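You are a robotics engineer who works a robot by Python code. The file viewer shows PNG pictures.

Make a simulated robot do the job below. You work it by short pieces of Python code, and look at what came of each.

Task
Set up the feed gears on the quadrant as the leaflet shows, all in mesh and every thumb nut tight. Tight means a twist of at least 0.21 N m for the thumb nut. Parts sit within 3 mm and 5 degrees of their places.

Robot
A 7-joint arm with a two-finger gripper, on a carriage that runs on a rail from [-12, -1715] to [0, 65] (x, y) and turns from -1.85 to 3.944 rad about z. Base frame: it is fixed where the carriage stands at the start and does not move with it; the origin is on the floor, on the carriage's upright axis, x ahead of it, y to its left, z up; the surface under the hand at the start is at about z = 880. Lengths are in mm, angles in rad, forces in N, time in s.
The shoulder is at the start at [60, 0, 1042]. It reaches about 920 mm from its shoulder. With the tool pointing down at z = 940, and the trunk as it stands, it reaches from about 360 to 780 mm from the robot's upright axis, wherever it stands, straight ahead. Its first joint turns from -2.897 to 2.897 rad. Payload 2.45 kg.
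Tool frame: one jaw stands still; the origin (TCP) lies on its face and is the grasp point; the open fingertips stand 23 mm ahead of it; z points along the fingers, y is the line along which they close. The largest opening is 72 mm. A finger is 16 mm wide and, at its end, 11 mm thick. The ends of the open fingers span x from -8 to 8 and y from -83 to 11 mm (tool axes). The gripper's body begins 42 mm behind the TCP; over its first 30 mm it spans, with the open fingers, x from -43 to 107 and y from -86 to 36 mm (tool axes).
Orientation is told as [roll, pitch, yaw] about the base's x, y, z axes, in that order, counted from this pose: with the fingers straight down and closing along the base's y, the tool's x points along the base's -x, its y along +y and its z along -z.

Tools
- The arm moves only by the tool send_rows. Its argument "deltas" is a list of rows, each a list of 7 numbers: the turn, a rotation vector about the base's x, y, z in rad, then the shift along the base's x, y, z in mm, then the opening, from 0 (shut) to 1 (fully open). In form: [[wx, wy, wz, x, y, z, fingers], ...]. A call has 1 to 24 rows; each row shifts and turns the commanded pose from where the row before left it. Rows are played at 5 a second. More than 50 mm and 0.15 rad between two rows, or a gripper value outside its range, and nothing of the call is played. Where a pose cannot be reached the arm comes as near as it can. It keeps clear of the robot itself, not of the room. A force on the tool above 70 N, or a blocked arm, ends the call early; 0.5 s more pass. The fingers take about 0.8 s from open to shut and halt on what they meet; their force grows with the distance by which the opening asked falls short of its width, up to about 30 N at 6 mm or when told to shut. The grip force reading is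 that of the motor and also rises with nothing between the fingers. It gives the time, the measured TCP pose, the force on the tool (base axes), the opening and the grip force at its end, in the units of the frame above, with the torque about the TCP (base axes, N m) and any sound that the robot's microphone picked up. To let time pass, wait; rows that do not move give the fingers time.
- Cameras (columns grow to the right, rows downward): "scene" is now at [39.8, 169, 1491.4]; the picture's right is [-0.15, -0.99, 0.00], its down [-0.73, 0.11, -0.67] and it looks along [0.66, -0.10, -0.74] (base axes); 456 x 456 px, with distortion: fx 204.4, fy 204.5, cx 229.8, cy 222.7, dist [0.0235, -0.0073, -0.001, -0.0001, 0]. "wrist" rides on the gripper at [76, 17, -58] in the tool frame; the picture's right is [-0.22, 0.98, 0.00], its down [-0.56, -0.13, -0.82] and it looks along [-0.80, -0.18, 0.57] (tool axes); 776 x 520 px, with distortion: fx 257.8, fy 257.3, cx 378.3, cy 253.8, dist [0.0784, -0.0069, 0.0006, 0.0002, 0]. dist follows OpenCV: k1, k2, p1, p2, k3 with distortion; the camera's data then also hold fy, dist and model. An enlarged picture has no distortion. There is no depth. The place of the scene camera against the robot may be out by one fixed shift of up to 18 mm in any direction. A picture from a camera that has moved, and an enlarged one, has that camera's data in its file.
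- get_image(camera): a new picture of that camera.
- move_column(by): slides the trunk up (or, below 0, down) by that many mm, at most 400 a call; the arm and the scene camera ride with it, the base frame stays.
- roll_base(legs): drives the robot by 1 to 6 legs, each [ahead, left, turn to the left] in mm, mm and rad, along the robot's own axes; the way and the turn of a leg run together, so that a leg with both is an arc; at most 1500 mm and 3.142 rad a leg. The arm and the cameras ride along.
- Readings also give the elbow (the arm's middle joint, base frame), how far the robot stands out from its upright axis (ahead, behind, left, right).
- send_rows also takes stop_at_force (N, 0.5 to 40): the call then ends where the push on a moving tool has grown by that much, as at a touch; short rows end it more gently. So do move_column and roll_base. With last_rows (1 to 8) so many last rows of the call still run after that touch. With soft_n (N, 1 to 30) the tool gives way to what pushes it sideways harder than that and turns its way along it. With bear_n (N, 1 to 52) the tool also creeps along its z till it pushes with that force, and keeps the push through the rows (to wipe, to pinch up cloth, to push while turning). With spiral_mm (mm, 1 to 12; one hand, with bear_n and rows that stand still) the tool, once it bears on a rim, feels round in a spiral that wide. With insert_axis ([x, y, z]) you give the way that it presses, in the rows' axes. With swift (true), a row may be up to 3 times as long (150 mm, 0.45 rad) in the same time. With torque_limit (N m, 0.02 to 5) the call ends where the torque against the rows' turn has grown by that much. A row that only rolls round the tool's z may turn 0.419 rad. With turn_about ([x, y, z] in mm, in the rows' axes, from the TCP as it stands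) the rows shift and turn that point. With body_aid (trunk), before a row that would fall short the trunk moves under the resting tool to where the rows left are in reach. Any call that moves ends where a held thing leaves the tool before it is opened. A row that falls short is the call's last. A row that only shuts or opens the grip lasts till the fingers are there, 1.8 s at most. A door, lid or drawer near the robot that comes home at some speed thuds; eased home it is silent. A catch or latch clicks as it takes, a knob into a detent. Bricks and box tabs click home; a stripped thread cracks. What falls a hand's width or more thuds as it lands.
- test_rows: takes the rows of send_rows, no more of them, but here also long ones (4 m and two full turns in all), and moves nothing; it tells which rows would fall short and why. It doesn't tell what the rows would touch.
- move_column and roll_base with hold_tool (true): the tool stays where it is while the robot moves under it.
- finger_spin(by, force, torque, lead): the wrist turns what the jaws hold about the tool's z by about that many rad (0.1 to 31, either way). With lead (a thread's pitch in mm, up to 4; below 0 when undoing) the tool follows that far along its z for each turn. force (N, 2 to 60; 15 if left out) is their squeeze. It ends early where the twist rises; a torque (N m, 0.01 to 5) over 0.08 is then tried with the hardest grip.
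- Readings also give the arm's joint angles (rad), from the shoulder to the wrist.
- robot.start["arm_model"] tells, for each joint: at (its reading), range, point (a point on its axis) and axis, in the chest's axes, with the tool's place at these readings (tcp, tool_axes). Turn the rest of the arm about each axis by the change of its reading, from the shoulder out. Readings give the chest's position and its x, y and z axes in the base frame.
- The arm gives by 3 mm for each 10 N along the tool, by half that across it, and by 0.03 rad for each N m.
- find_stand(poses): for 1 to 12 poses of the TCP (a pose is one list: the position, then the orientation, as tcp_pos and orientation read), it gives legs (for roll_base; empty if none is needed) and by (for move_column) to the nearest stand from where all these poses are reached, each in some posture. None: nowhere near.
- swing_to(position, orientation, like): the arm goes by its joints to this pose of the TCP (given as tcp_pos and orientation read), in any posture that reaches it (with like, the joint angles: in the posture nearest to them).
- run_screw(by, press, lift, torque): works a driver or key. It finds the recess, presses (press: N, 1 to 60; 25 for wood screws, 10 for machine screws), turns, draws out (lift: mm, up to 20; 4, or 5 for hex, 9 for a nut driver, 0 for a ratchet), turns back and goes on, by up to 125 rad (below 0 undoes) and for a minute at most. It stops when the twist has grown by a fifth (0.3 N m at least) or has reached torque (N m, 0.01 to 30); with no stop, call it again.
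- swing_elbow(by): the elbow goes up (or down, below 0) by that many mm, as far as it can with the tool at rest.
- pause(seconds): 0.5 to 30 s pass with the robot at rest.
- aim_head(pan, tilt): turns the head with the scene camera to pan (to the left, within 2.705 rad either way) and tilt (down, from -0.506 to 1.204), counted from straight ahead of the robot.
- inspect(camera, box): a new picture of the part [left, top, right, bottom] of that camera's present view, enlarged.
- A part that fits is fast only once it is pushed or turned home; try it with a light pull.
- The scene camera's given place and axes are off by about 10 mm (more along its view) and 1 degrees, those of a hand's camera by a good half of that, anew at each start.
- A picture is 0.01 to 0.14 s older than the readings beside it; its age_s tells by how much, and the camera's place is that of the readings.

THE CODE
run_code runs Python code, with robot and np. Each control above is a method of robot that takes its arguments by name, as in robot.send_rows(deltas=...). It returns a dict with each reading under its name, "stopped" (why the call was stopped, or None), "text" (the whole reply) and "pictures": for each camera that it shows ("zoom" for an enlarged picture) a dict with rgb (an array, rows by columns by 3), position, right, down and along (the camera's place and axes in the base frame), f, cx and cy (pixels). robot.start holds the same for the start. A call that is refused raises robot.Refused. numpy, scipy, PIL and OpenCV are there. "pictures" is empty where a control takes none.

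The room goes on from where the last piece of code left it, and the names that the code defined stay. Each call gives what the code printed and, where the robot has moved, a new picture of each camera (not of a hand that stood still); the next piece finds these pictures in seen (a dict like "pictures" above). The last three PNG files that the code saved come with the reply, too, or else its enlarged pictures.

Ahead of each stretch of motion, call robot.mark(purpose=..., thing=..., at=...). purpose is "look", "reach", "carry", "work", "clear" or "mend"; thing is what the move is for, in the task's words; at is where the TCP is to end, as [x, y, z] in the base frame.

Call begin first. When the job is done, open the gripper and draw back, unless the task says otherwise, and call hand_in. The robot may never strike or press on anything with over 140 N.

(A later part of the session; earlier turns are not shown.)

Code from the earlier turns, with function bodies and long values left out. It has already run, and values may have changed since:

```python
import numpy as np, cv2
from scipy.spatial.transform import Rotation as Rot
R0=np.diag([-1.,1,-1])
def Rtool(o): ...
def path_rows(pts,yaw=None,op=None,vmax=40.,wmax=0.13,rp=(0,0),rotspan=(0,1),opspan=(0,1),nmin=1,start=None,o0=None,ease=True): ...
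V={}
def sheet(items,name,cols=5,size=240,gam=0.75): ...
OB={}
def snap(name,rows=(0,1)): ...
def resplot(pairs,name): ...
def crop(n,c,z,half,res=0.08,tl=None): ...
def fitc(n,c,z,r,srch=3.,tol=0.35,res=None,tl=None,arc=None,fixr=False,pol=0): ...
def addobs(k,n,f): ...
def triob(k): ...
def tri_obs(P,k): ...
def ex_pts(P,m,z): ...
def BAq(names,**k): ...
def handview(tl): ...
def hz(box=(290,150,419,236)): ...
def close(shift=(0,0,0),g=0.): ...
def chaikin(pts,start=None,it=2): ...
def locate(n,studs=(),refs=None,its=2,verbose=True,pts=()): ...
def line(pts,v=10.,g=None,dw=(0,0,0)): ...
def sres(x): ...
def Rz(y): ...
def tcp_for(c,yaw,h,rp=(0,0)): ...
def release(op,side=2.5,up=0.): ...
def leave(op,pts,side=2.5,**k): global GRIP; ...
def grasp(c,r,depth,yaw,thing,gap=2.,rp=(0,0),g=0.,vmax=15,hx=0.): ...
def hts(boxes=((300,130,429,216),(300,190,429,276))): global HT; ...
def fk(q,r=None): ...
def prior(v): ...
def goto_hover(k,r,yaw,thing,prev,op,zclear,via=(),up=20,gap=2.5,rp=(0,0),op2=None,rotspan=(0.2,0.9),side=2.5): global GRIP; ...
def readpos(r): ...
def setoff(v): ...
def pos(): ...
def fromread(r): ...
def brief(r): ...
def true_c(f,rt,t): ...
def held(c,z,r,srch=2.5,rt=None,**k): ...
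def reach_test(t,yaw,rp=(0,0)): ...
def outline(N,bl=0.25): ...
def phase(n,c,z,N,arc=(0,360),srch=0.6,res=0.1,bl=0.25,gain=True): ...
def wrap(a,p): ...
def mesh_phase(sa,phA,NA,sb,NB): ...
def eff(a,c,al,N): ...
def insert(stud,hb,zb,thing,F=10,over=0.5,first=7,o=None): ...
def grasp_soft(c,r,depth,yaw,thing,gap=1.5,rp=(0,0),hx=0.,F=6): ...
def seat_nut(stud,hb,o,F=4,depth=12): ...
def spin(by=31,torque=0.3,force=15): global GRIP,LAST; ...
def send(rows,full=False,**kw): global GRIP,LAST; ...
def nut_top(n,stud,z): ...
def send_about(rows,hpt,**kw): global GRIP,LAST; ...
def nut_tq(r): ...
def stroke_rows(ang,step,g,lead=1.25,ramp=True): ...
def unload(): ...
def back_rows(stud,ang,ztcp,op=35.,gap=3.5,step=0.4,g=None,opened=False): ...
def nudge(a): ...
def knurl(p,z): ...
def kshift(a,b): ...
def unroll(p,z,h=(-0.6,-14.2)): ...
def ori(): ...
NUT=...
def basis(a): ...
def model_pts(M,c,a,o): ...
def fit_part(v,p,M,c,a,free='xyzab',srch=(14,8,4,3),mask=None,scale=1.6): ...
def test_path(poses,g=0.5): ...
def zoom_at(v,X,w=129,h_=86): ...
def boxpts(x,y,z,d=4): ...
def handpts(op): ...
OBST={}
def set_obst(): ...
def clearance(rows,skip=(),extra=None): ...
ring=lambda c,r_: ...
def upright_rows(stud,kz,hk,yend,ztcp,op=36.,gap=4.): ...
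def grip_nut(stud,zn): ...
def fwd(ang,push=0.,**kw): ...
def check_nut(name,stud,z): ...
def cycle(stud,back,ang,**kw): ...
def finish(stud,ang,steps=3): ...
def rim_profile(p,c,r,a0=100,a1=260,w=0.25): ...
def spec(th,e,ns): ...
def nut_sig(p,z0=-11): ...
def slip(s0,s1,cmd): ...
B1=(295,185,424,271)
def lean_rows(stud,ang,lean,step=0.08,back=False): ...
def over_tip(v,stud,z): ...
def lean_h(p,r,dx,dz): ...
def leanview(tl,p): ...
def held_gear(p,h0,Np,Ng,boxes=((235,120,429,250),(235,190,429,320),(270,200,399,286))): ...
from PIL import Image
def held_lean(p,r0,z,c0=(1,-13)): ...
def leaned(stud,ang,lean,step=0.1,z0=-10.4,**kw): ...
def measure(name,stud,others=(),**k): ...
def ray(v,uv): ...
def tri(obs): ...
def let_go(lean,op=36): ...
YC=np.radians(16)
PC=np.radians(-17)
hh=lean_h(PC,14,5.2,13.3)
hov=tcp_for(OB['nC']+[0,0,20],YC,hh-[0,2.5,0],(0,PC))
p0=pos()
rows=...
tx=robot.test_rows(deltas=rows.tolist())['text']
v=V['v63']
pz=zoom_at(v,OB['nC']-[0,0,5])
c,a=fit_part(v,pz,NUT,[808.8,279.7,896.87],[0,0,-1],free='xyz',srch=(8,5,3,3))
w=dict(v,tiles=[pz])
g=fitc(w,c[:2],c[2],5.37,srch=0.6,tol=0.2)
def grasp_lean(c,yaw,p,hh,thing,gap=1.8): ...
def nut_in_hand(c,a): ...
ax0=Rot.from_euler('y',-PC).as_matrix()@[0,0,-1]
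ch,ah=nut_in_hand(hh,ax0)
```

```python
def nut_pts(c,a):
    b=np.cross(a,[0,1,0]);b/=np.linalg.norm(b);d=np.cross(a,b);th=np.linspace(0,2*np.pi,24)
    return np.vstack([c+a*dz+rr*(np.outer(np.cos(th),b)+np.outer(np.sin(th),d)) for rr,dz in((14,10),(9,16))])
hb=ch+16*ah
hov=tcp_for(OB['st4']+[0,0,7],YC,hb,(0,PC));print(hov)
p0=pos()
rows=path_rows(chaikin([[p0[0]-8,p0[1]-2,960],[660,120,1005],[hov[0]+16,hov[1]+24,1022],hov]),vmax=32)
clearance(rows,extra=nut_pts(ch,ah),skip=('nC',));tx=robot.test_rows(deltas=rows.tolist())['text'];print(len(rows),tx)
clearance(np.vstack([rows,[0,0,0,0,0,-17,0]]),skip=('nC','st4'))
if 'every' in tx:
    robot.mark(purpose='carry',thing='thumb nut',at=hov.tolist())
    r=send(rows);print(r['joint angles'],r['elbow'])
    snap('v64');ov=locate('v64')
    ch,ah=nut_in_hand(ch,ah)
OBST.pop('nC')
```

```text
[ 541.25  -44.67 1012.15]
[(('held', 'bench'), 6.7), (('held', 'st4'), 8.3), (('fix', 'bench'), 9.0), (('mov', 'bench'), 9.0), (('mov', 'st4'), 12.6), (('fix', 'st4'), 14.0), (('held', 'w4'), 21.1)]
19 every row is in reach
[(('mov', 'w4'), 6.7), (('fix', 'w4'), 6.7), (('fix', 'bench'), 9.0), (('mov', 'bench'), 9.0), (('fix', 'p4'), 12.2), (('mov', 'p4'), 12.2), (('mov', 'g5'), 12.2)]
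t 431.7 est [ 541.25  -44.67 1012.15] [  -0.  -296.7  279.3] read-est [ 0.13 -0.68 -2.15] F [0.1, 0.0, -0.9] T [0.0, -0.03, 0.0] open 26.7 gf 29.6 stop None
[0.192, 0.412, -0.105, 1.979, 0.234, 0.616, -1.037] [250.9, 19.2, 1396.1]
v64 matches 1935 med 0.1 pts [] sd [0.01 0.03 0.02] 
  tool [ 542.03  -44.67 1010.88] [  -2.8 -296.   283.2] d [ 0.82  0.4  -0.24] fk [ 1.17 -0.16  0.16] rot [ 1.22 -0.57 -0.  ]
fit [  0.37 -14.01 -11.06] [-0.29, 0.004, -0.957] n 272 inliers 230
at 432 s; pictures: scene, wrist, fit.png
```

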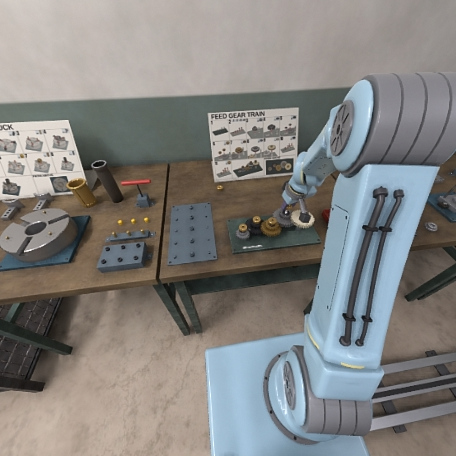

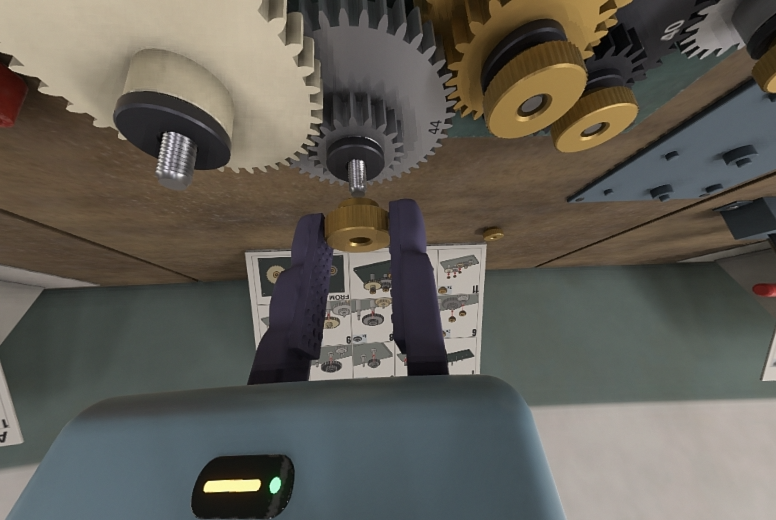

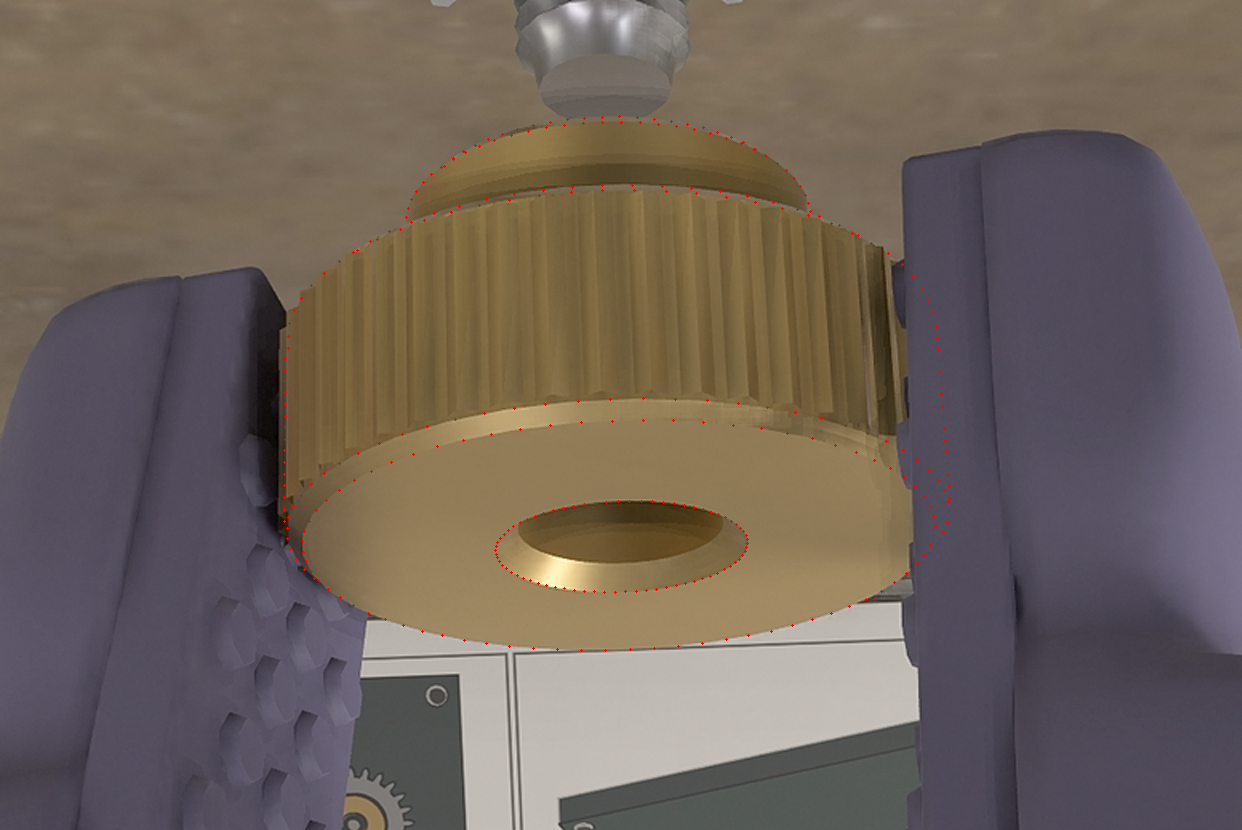

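```python
r=seat_nut('st4',ch+16*ah,[0,PC,YC],F=4)
ch2,ah2=nut_in_hand(ch,ah)
top=pos()+Rtool(ori())@R0@ch2 if False else pos()+Rot.from_euler('xyz',ori()).as_matrix()@ch2
print('nut top rel tip',top-OB['st4'])
```

```text
corr [-0.84 -0.02] tip touch at [ 541.18  -44.69 1005.19]
t 434.2 est [540.95 -44.35 995.85] [  -3.2 -295.   282.6] read-est [0. 0. 0.] F [0.3, -0.3, 0.8] T [0.03, 0.03, -0.02] open 26.7 gf 29.6 stop stopped in row 10: the force on the tool changed by as much as was asked; the commanded pose now lies on the row's line, as far along as the tool got
   ! stopped in row 10: the force on the tool changed by as much as was asked; the commanded pose now lies on the row's line, as far along as the tool got
sunk 9.334509488671301
fit [  0.38 -14.01 -11.32] [-0.29, 0.004, -0.957] n 281 inliers 245
nut top rel tip [-0.15  0.26  6.45]
at 434 s; pictures: scene, wrist, fit.png
```

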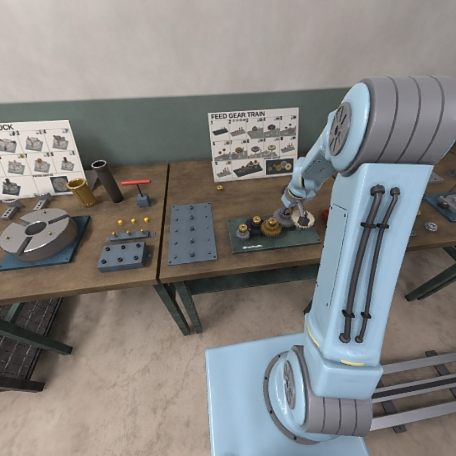

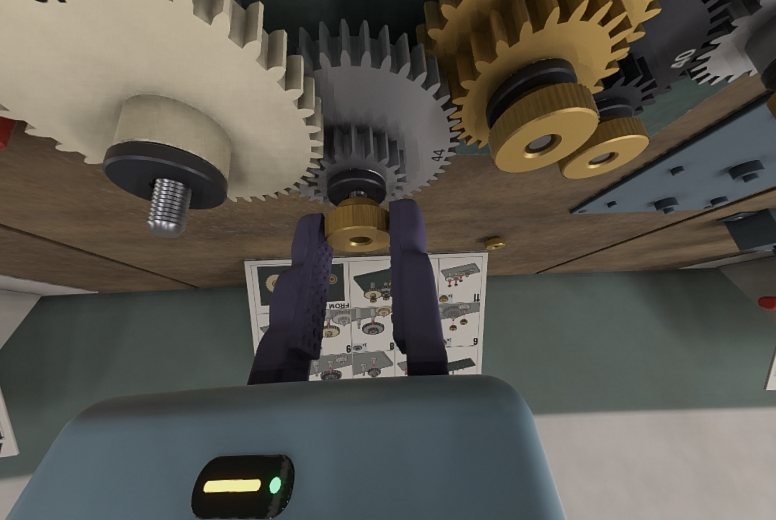

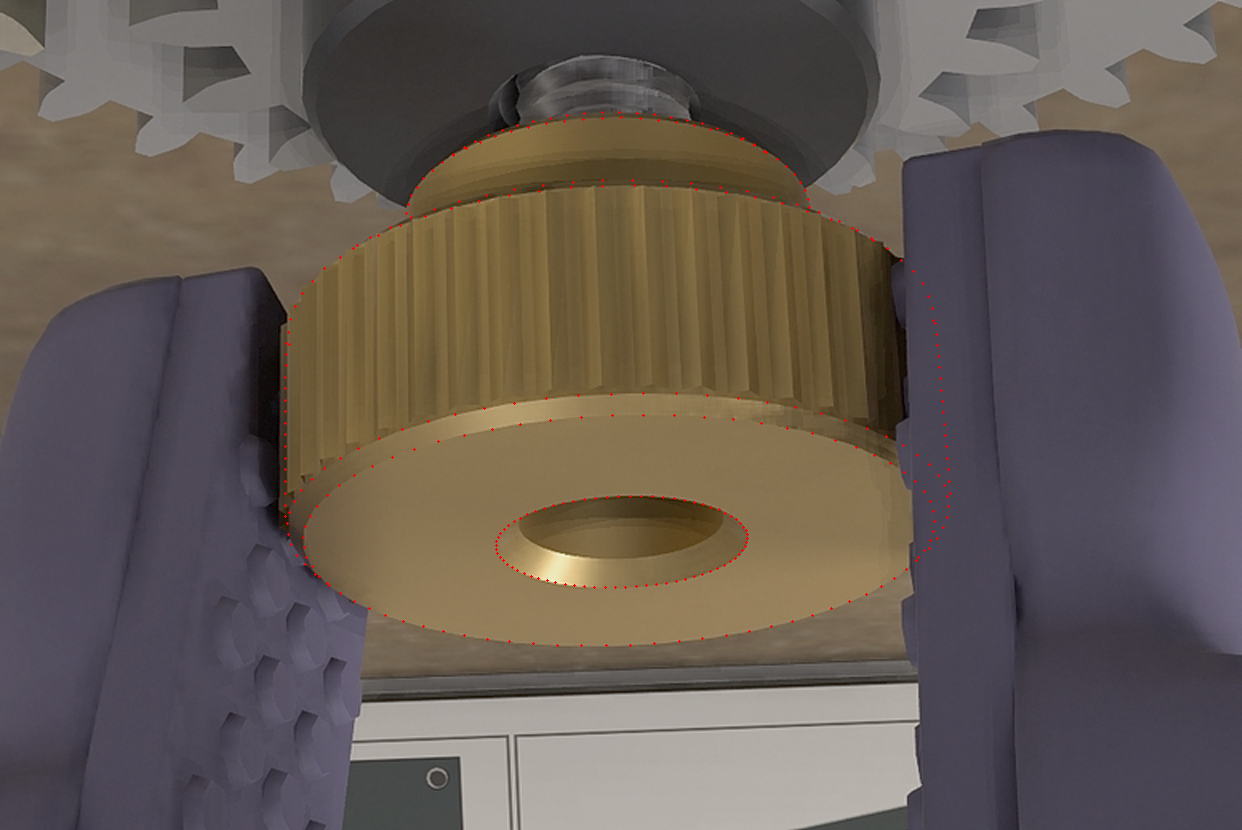

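```python
zn=OB['st4'][2]+6.8
rows=upright_rows('st4',zn-5,ch2+5*ah2,2.3,zn+11.3)
clearance(rows,skip=('st4',));tx=robot.test_rows(deltas=rows.tolist())['text'] if False else 'every';print(len(rows))
robot.mark(purpose='work',thing='thumb nut',at=(pos()+rows[:,3:6].sum(0)).tolist())
r=send(rows,swift=True);print(r['joint angles'])
v=snap('v65');locate('v65');zn,ff=nut_top('v65','st4',zn)
Image.fromarray(ff['ov']).save('a.png')
```

```text
[(('fix', 'w4'), 7.5), (('mov', 'w4'), 10.2), (('fix', 'p4'), 12.8), (('mov', 'g5'), 13.0), (('mov', 'p4'), 13.1), (('fix', 'st4h'), 15.2), (('fix', 'g5'), 15.5)]
11
t 437.1 est [534.39 -68.37 996.82] [   0.    0. 2300.] read-est [ 0.63  0.3  -0.78] F [-0.4, 0.0, 0.2] T [0.03, 0.03, -0.03] open 36.0 gf 0.1 stop None
[0.471, 0.525, 0.281, 1.817, -0.452, 0.967, -2.646]
v65 matches 174 med 0.14 pts [] sd [0.19 0.09 0.17] 
  tool [534.4  -67.99 996.47] [   4.3    0.4 2300.9] d [ 0.25  0.28 -0.2 ] fk [ 0.58  0.49 -0.38] rot [ 0.26 -0.56  0.33]
nut top [548.53 -57.09 985.29] side error 0.02 r 5.35 share 1.0 over tip 6.56
at 437 s; pictures: scene, wrist, a.png
```

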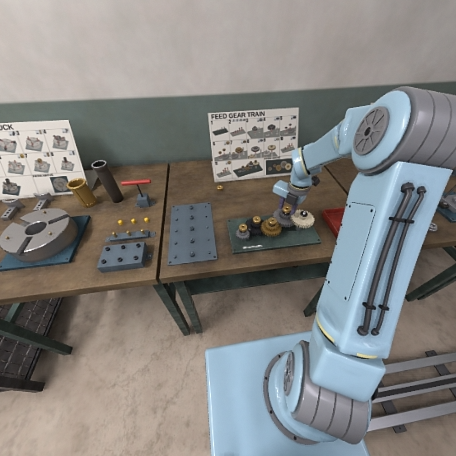

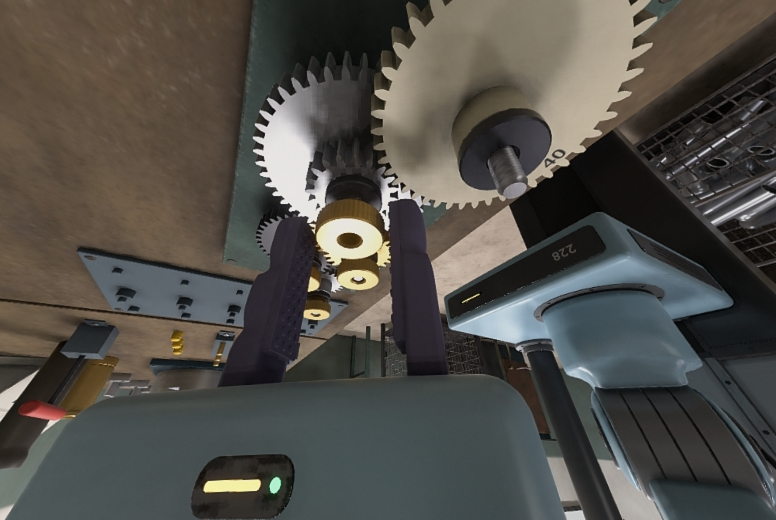

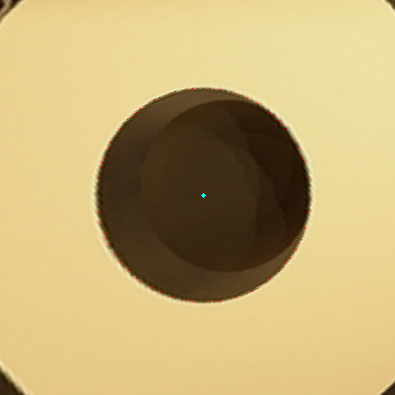

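```python
r=grip_nut('st4',zn);assert 25<r['opening']<29
r=fwd(5.35,push=0.5,torque_limit=0.15);print(r['joint angles'],r['elbow'])
zn2=check_nut('v66','st4',zn-1.06);print(zn-zn2)
```

```text
t 438.0 est [537.3  -65.79 996.59] [   4.3    0.4 2300.9] read-est [0.6  0.08 0.02] F [2.4, 1.0, -1.3] T [0.01, 0.0, 0.03] open 26.9 gf 29.7 stop None
t 442.6 est [548.68 -71.22 995.02] [    4.3     0.4 -3049.1] read-est [0.35 0.58 1.17] F [2.5, 1.0, 1.8] T [0.0, 0.05, -0.02] open 26.9 gf 30.3 stop None
   nut torque 0.014 q7 1.656
[-0.466, 0.878, -1.194, 1.766, 0.511, 1.365, 1.656] [367.2, 172.0, 1288.1]
v66 matches 60 med 0.22 pts [] sd [0.26 0.25 0.17] 
  tool [548.63 -71.31 996.41] [   -0.1     3.7 -3052.7] d [ 0.46 -0.29  0.17] fk [-0.03 -0.    0.45] rot [ 0.74 -1.59  2.98]
nut top [548.5  -57.16 984.53] side error 0.07 r 5.36 share 1.0 over tip 5.81
0.7561720583792066
at 443 s; pictures: scene, wrist, a.png
```

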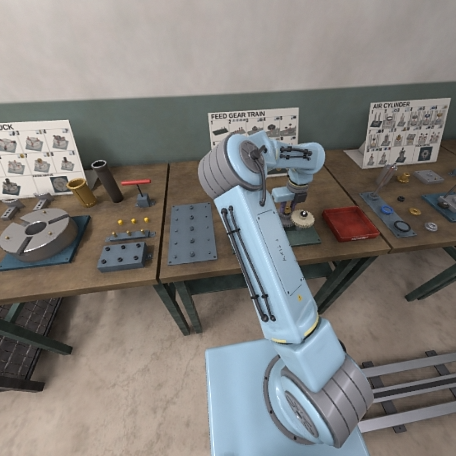

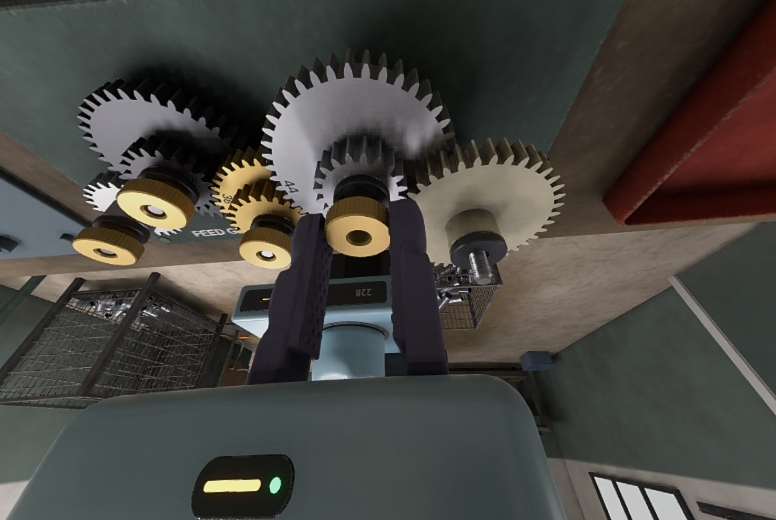

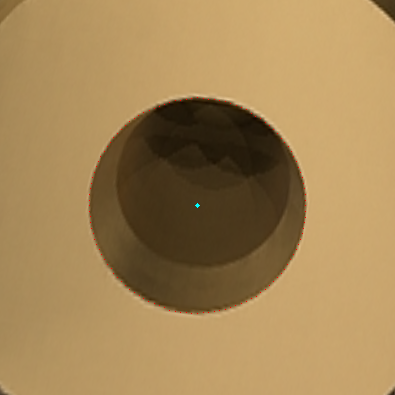

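```python
ZN=[zn2]
r=cycle('st4',5.25,5.25,torque_limit=0.15)
if not r['stopped']:
    r=cycle('st4',5.25,5.25,torque_limit=0.15)
OB['n3top']=OB['st3']+[0,0,1.74]
v=snap('v67');locate('v67',pts=[('n2top',5.37),('n3top',5.37)]);zn,ff=nut_top('v67','st4',ZN[0]);unload();print(ZN[0]-OB['st4'][2],pos()[2]-zn)
Image.fromarray(ff['ov']).save('a.png')
```

```text
t 447.1 est [536.47 -64.58 995.83] [   0.     0.  2197.3] read-est [-0.22 -0.76 -0.39] F [0.0, 0.0, 0.7] T [-0.03, -0.01, 0.0] open 26.9 gf 29.9 stop None
t 451.3 est [548.68 -71.24 994.79] [    0.      0.  -3052.7] read-est [-0.   -0.66 -0.08] F [-1.0, 1.8, 1.6] T [0.01, 0.02, -0.01] open 26.9 gf 29.9 stop None
   nut torque -0.021 q7 1.656
t 455.8 est [536.47 -64.58 994.79] [   0.     0.  2197.3] read-est [-0.43 -0.66 -1.71] F [0.6, 1.3, -0.1] T [-0.02, 0.02, 0.05] open 26.9 gf 29.9 stop None
t 460.0 est [548.68 -71.24 993.74] [    0.      0.  -3052.7] read-est [ 0.15 -0.18 -0.63] F [-2.0, -0.2, 3.3] T [0.0, -0.01, 0.08] open 26.9 gf 30.5 stop None
   nut torque 0.053 q7 1.67
  n2top [ 0.42 -0.34  0.  ] 0.82
  n3top [ 0.49 -0.28  0.  ] 0.38
v67 matches 57 med 0.2 pts [[0.01, 0.0]] sd [0.21 0.26 0.15] 
  tool [548.31 -71.36 992.63] [    1.1    -5.4 -3051. ] d [ 0.37 -0.23 -0.27] fk [0.17 0.13 0.06] rot [ 0.53 -2.15  1.09]
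nut top [548.48 -57.25 982.22] side error 0.16 r 5.38 share 0.98 over tip 3.5
3.7184329769993383 10.410421927509674
at 460 s; pictures: scene, wrist, a.png
```

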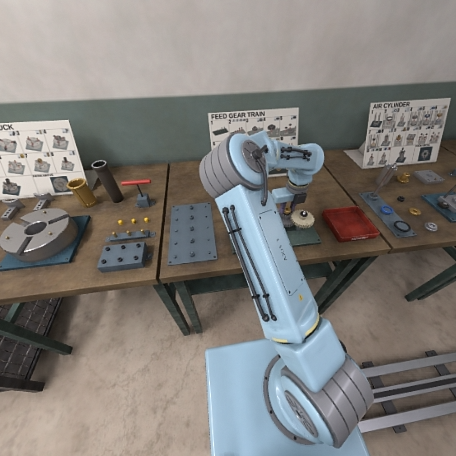

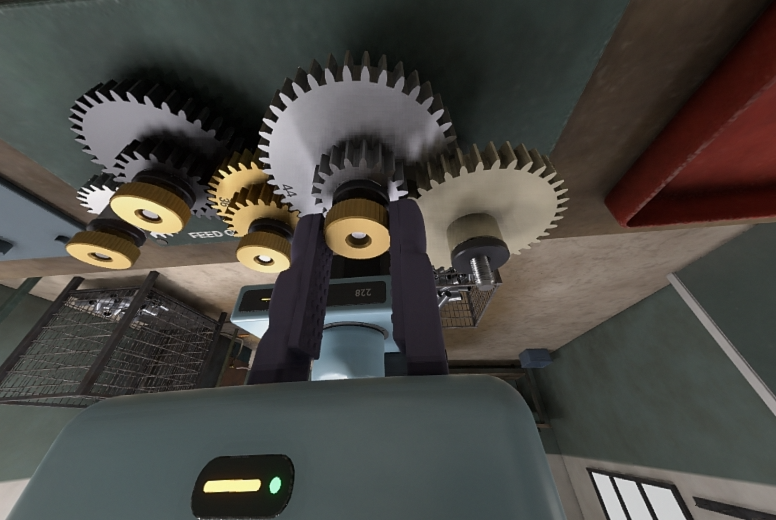

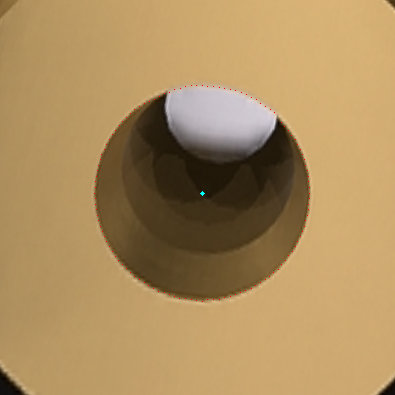

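```python
ZN=[zn+0.1]
r=cycle('st4',5.25,5.25,torque_limit=0.15)
if not r['stopped']:
    r=cycle('st4',5.3,3.3,torque_limit=0.15);print(r['joint angles'],r['elbow'])
v=snap('v68');locate('v68');zn,ff=nut_top('v68','st4',ZN[0]);print(ZN[0]-OB['st4'][2],pos()[2]-zn)
ims=over_tip(V['v68'],'st4',zn);sheet(ims,'a.png',cols=2)
```

```text
t 464.9 est [536.48 -64.6  993.62] [   0.    0. 2199.] read-est [-0.07 -0.39 -1.05] F [0.4, 0.8, 0.3] T [0.0, 0.06, 0.0] open 26.9 gf 29.8 stop None
t 469.1 est [548.71 -71.23 992.58] [    0.     0. -3051.] read-est [ 0.33 -0.21 -0.83] F [0.7, -2.2, 0.4] T [0.02, 0.05, 0.01] open 26.9 gf 30.0 stop None
   nut torque 0.016 q7 1.672
t 474.0 est [536.87 -65.19 992.58] [   0.    0. 2249.] read-est [ 0.31 -0.92 -0.72] F [0.7, 0.4, -0.3] T [-0.02, 0.02, 0.02] open 26.9 gf 29.7 stop None
t 476.8 est [561.13 -51.05 991.92] [    0.     0. -1051.] read-est [-0.38 -0.02 -1.51] F [1.1, 0.8, 3.1] T [0.06, 0.05, 0.09] open 26.9 gf 30.0 stop None
   nut torque 0.092 q7 0.176
[-0.194, 0.628, -0.6, 1.754, 0.155, 1.045, 0.176] [323.2, 87.4, 1346.2]
v68 matches 503 med 0.11 pts [] sd [0.05 0.07 0.05] 
  tool [561.15 -50.91 990.88] [   -0.4    -3.7 -1047.8] d [ 0.7   0.16 -0.17] fk [ 0.67 -0.28  0.21] rot [-0.43  0.2   0.89]
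nut top [548.61 -57.07 980.5 ] side error 0.1 r 5.39 share 0.69 over tip 1.78
1.8989278144879336 10.382216095477588
st4 over tip 1.931 side 0.002 0.7 0.92
at 477 s; pictures: scene, wrist, a.png
```

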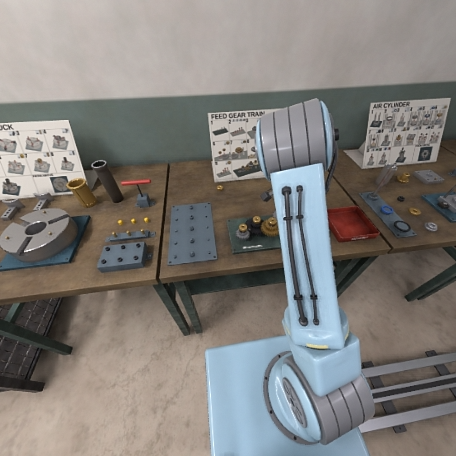

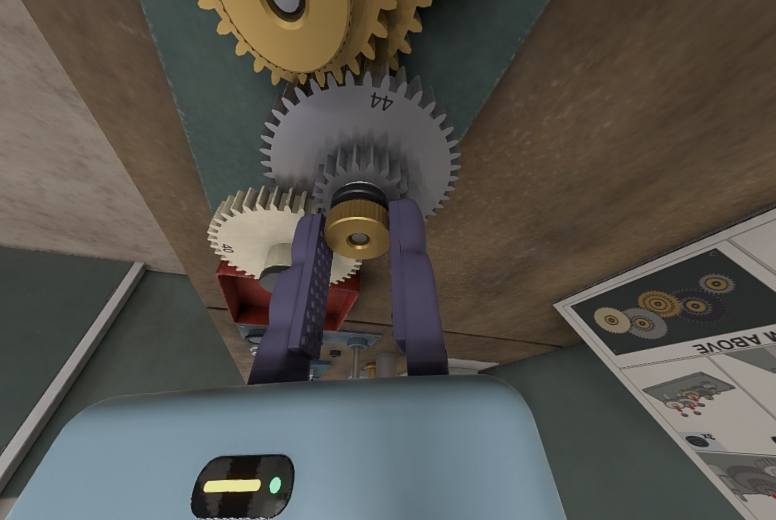

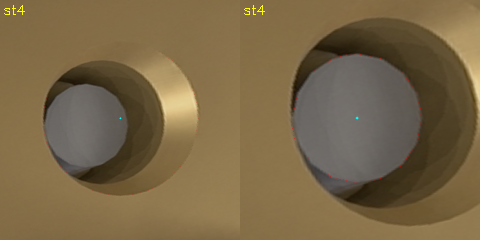

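```python
r=leaned('st4',1.6,6.5,step=0.135)
measure('v69','st4',('st3',))
ims=over_tip(V['v69'],'st4',OB['st4'][2]+1.75);sheet(ims,'a.png',cols=2)
```

```text
! fell short? [551.25 -64.18 990.89]
t 479.8 est [555.31 -68.88 991.35] [   14.2     2.9 -2640.8] read-est [0. 0. 0.] F [15.3, -13.2, -0.8] T [-0.03, -0.15, 0.23] open 26.9 gf 29.8 stop None
nut torque 0.322 [-0.03, -0.15, 0.23]
   slip deg 11.2 of 91.7 (knurl -3.8 rim 0.7 )
[ -0.62 -14.06 -10.63] [ -0.76 -13.41  -9.51]
v69 matches 127 med 0.13 pts [] sd [0.21 0.16 0.27] 
  tool [555.28 -69.16 990.77] [   13.4     3.2 -2638.4] d [ 1.15 -0.18 -1.17] fk [ 1.38 -0.29 -1.27] rot [0.57 0.55 3.49]
st4 over tip 1.769 side 0.018 0.93 1.0
st3 over tip 1.682 side 0.003 0.82 0.85
st4 over tip 1.769 side 0.018 0.93 1.0
at 480 s; pictures: scene, wrist, a.png
```

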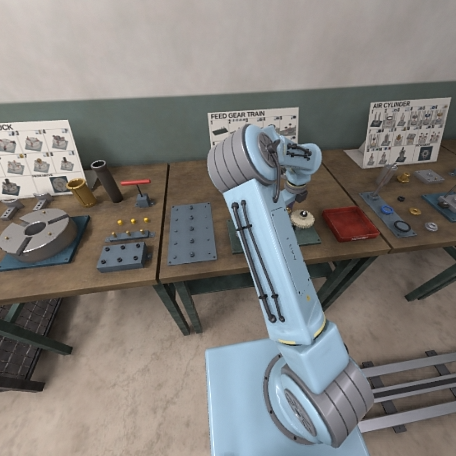

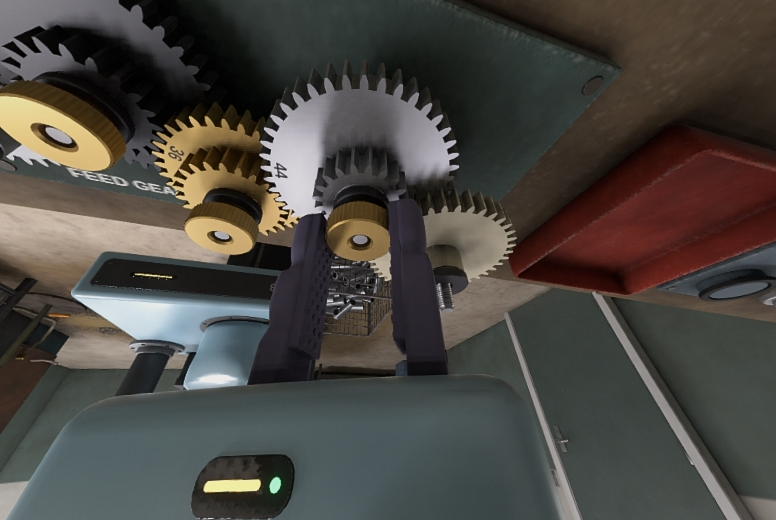

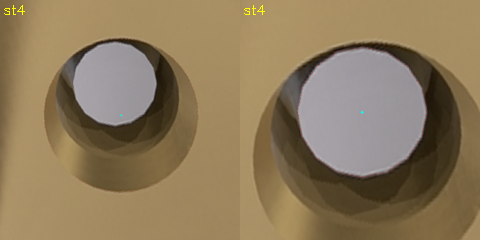

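```python
OBST['n4']=(*OB['st4'][:2],14.2,980.6)
r=let_go(6.5)
YB=np.radians(7);PB=np.radians(-14)
hh=lean_h(PB,14,5.6,13.3);print(hh)
hov=tcp_for(OB['nB']+[0,0,20],YB,hh-[0,2.5,0],(0,PB));print(hov)
e=tcp_for(OB['nB'],YB,hh,(0,PB))
p0=pos()
rows=path_rows(chaikin([[p0[0],p0[1],1062],[670,50,1040],[hov[0]-22,hov[1]-10,968],hov]),yaw=YB,rp=(0,PB),rotspan=(0.14,0.9),vmax=42,wmax=0.25)
print(len(rows));clearance(rows);tx=robot.test_rows(deltas=np.vstack([rows,[0,0,0,*(e-hov+[2,0,0]),0.5]]).tolist())['text'];print(tx)
if 'every' in tx:
    robot.mark(purpose='reach',thing='thumb nut',at=hov.tolist())
    r=send(rows,swift=True);print(r['joint angles'],r['elbow'])
    v=snap('v70');pz=zoom_at(v,OB['nB']-[0,0,5])
    c,a=fit_part(v,pz,NUT,OB['nB'],[0,0,-1],free='xyz',srch=(30,20,12,8,5,3,3))
```

```text
t 480.9 est [555.51 -72.11 990.88] [   -0.4    -3.7 -2647.8] read-est [-0.09  0.62 -2.42] F [-0.1, -0.1, -0.5] T [-0.01, -0.02, 0.02] open 35.5 gf 0.1 stop None
[ -0.35 -14.   -10.75]
[814.46 175.29 927.39]
19
[(('fix', 'n4'), 2.3), (('mov', 'n4'), 6.3), (('fix', 'nB'), 7.3), (('mov', 'nB'), 9.7), (('fix', 'w4'), 10.6), (('fix', 'st4'), 12.0), (('mov', 'w4'), 12.5)]
every row is in reach
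t 485.0 est [814.46 175.29 927.39] [  -0.  -244.3  122.2] read-est [-0.02  0.01 -1.79] F [0.3, 0.5, -0.4] T [-0.01, 0.03, -0.02] open 35.5 gf 0.1 stop None
[-0.213, 1.236, -0.258, 0.567, -0.112, 1.319, -0.415] [448.2, 137.0, 1137.0]
fit [819.1  158.4  896.96] [0.0, 0.0, -1.0] n 300 inliers 256
at 485 s; pictures: scene, wrist, fit.png
```

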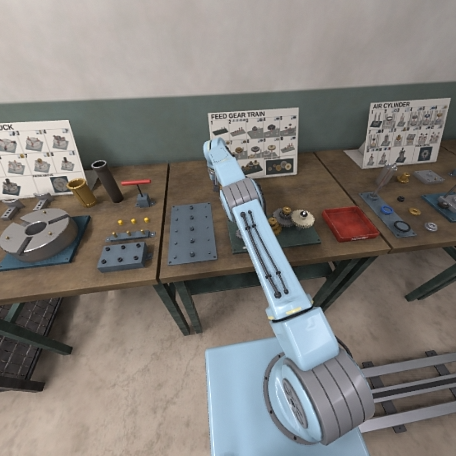

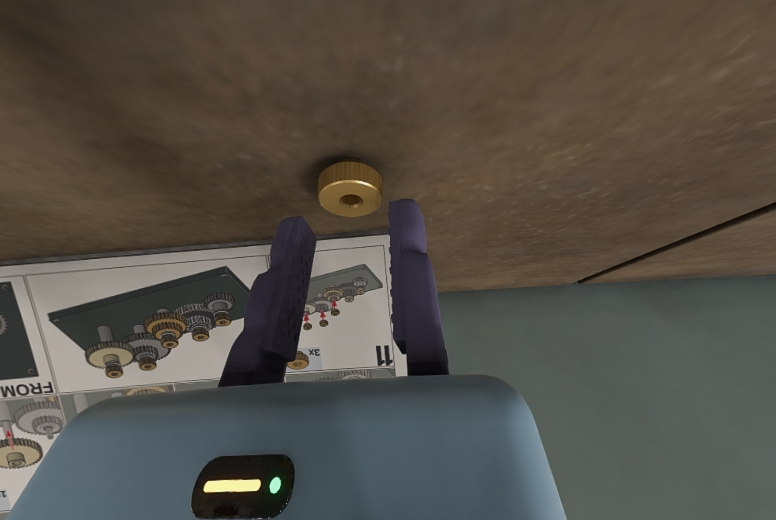

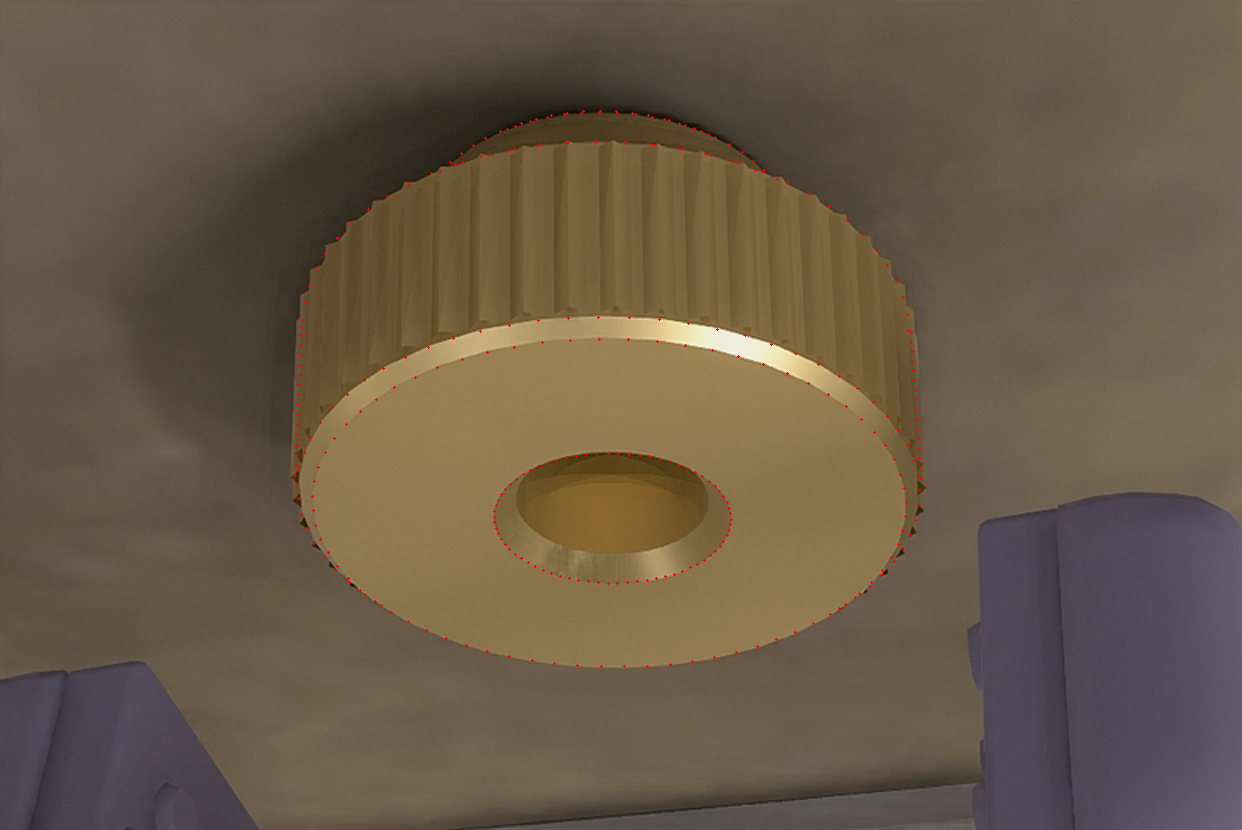

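```python
r=grasp_lean(c,YB,PB,hh,'thumb nut')
ax0=Rot.from_euler('y',-PB).as_matrix()@[0,0,-1]
ch,ah=nut_in_hand(hh,ax0);print(ax0)
hb=ch+16*ah
hov=tcp_for(OB['st5']+[0,0,7],YB,hb,(0,PB));print(hov)
p0=pos()
rows=path_rows(chaikin([[p0[0]-8,p0[1]-2,965],[670,20,1020],[hov[0]+28,hov[1]+16,1038],hov]),vmax=32)
clearance(rows,extra=nut_pts(ch,ah),skip=('nB',));tx=robot.test_rows(deltas=rows.tolist())['text'];print(len(rows),tx)
clearance(np.vstack([rows,[0,0,0,0,0,-17,0]]),skip=('nB','st5'))
```

```text
t 486.3 est [815.12 172.21 907.47] [  -0.  -244.3  122.2] read-est [ 1.15 -0.35 -1.46] F [-0.1, 0.2, 0.4] T [0.01, 0.03, 0.01] open 35.5 gf 0.0 stop None
t 487.1 est [815.12 172.21 907.47] [  -0.  -244.3  122.2] read-est [ 1.11 -0.45 -1.32] F [0.7, -0.3, 0.5] T [0.0, 0.0, -0.02] open 26.7 gf 29.5 stop None
   ! mean force: [0.08, 0.06, 0.37]
fit [ -0.84 -14.15 -10.23] [-0.236, 0.0, -0.972] n 283 inliers 241
[-0.24  0.   -0.97]
[ 516.65  -95.92 1026.07]
[(('held', 'bench'), 7.1), (('held', 'st5'), 8.3), (('fix', 'bench'), 9.3), (('mov', 'bench'), 9.3), (('mov', 'st5'), 13.2), (('fix', 'st5'), 13.9), (('held', 'w5'), 21.1)]
18 every row is in reach
[(('mov', 'w5'), 6.4), (('fix', 'w5'), 6.6), (('fix', 'bench'), 9.3), (('mov', 'bench'), 9.3), (('mov', 'p5'), 12.3), (('fix', 'p5'), 12.4), (('mov', 'st5h'), 14.0)]
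at 487 s; pictures: scene, wrist, fit.png
```

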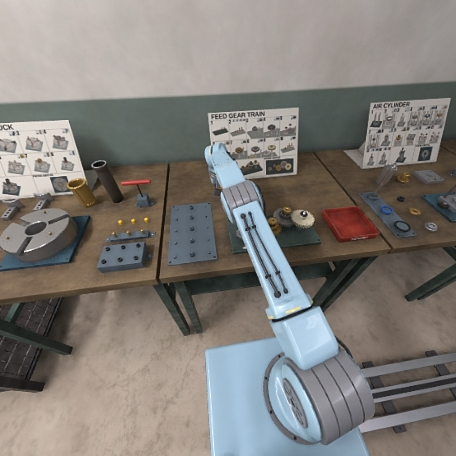

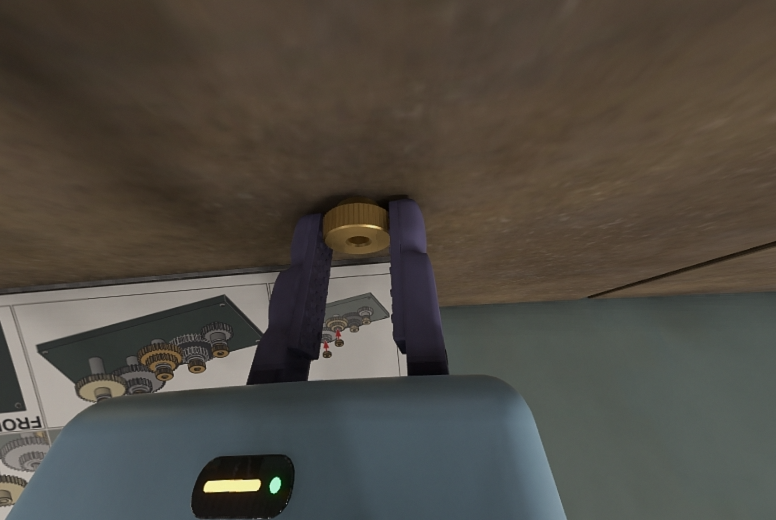

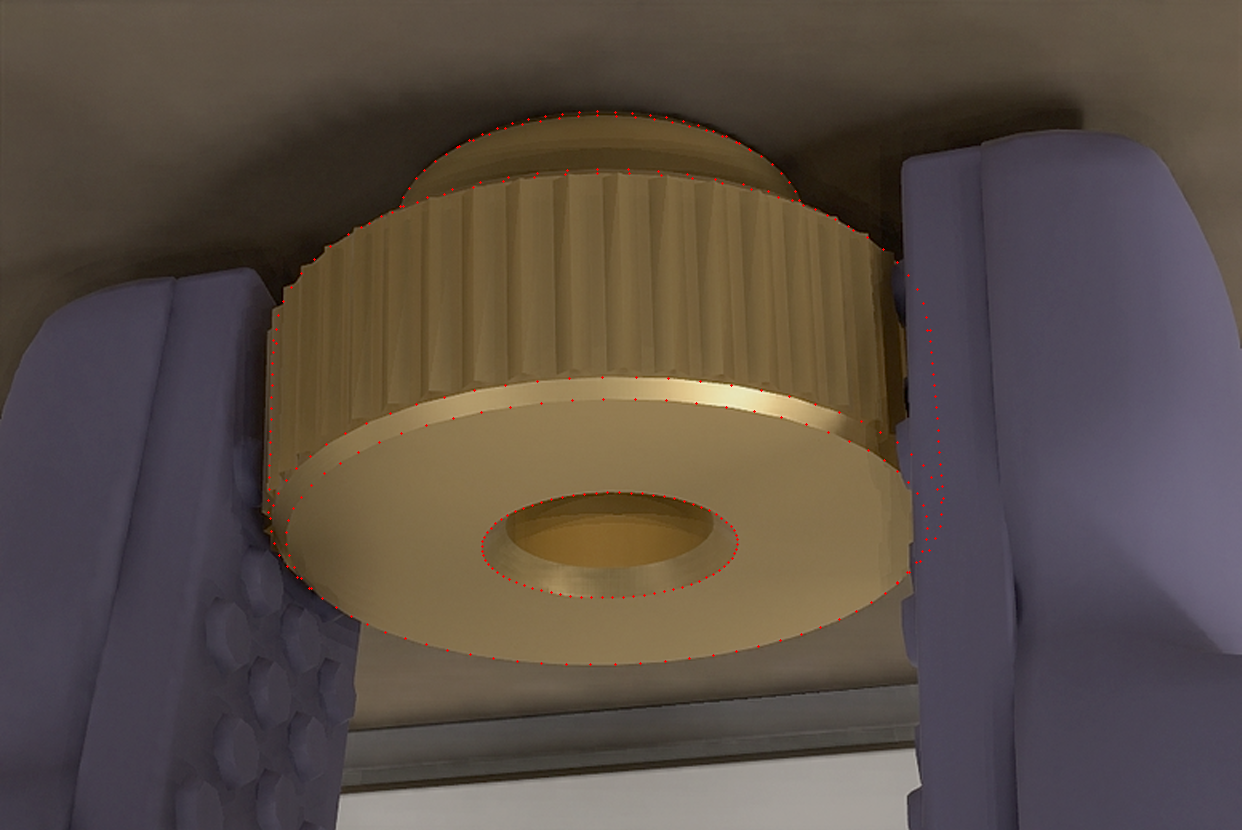

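```python
OBST.pop('nB')
robot.mark(purpose='carry',thing='thumb nut',at=hov.tolist())
r=send(rows);print(r['joint angles'],r['elbow'])
snap('v71');ov=locate('v71')
ch,ah=nut_in_hand(ch,ah)
```

```text
t 491.1 est [ 516.65  -95.92 1026.07] [  -0.  -244.3  122.2] read-est [ 1.25  0.05 -1.29] F [0.5, -0.2, -1.2] T [0.03, 0.01, 0.0] open 26.7 gf 30.1 stop None
[0.248, 0.382, -0.162, 1.965, 0.126, 0.71, -0.929] [239.2, 8.4, 1402.3]
v71 matches 1945 med 0.1 pts [] sd [0.02 0.03 0.02] 
  tool [ 517.36  -96.69 1025.94] [   0.3 -238.4  119.3] d [ 0.66 -0.97 -0.02] fk [ 0.45 -1.68 -0.5 ] rot [ 0.26 -0.44 -0.43]
fit [ -0.83 -14.12 -10.25] [-0.236, 0.001, -0.972] n 278 inliers 231
at 491 s; pictures: scene, wrist, fit.png
```

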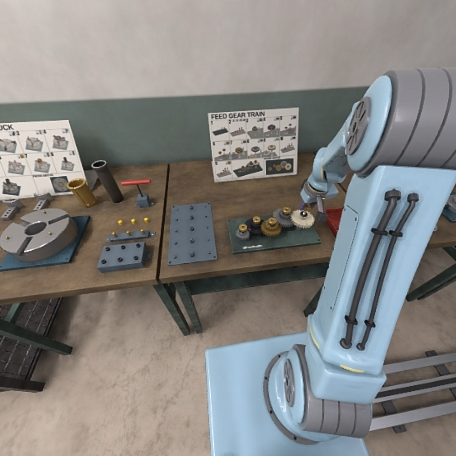

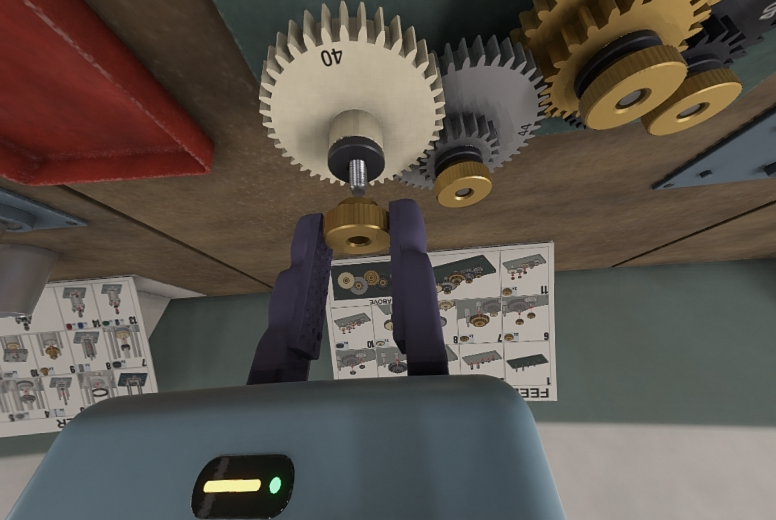

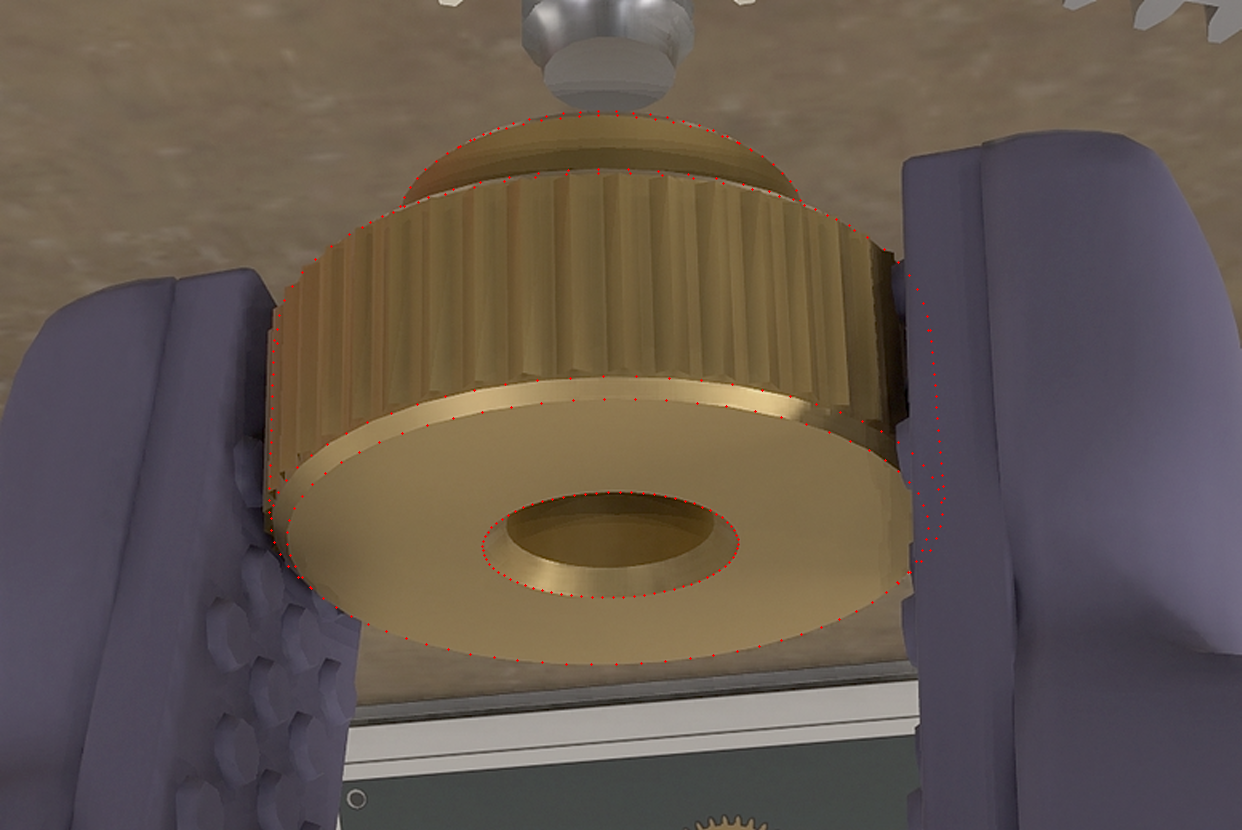

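```python
PB2=-np.arcsin(0.236)
r=seat_nut('st5',ch+16*ah,[0,PB2,YB],F=4)
ch2,ah2=nut_in_hand(ch,ah)
top=pos()+Rot.from_euler('xyz',ori()).as_matrix()@ch2
print('nut top rel tip',top-OB['st5'])
```

```text
corr [-0.57  0.74] tip touch at [ 516.8   -95.94 1019.1 ]
t 493.9 est [ 516.87  -95.95 1009.36] [  -1.1 -237.4  119.3] read-est [0. 0. 0.] F [0.5, -0.2, 0.6] T [-0.08, -0.03, -0.02] open 26.7 gf 30.6 stop stopped in row 11: the force on the tool changed by as much as was asked; the commanded pose now lies on the row's line, as far along as the tool got
   ! stopped in row 11: the force on the tool changed by as much as was asked; the commanded pose now lies on the row's line, as far along as the tool got
sunk 9.740014659224585
fit [ -0.83 -14.12 -10.51] [-0.236, 0.002, -0.972] n 277 inliers 236
nut top rel tip [ 0.09 -0.03  6.02]
at 494 s; pictures: scene, wrist, fit.png
```

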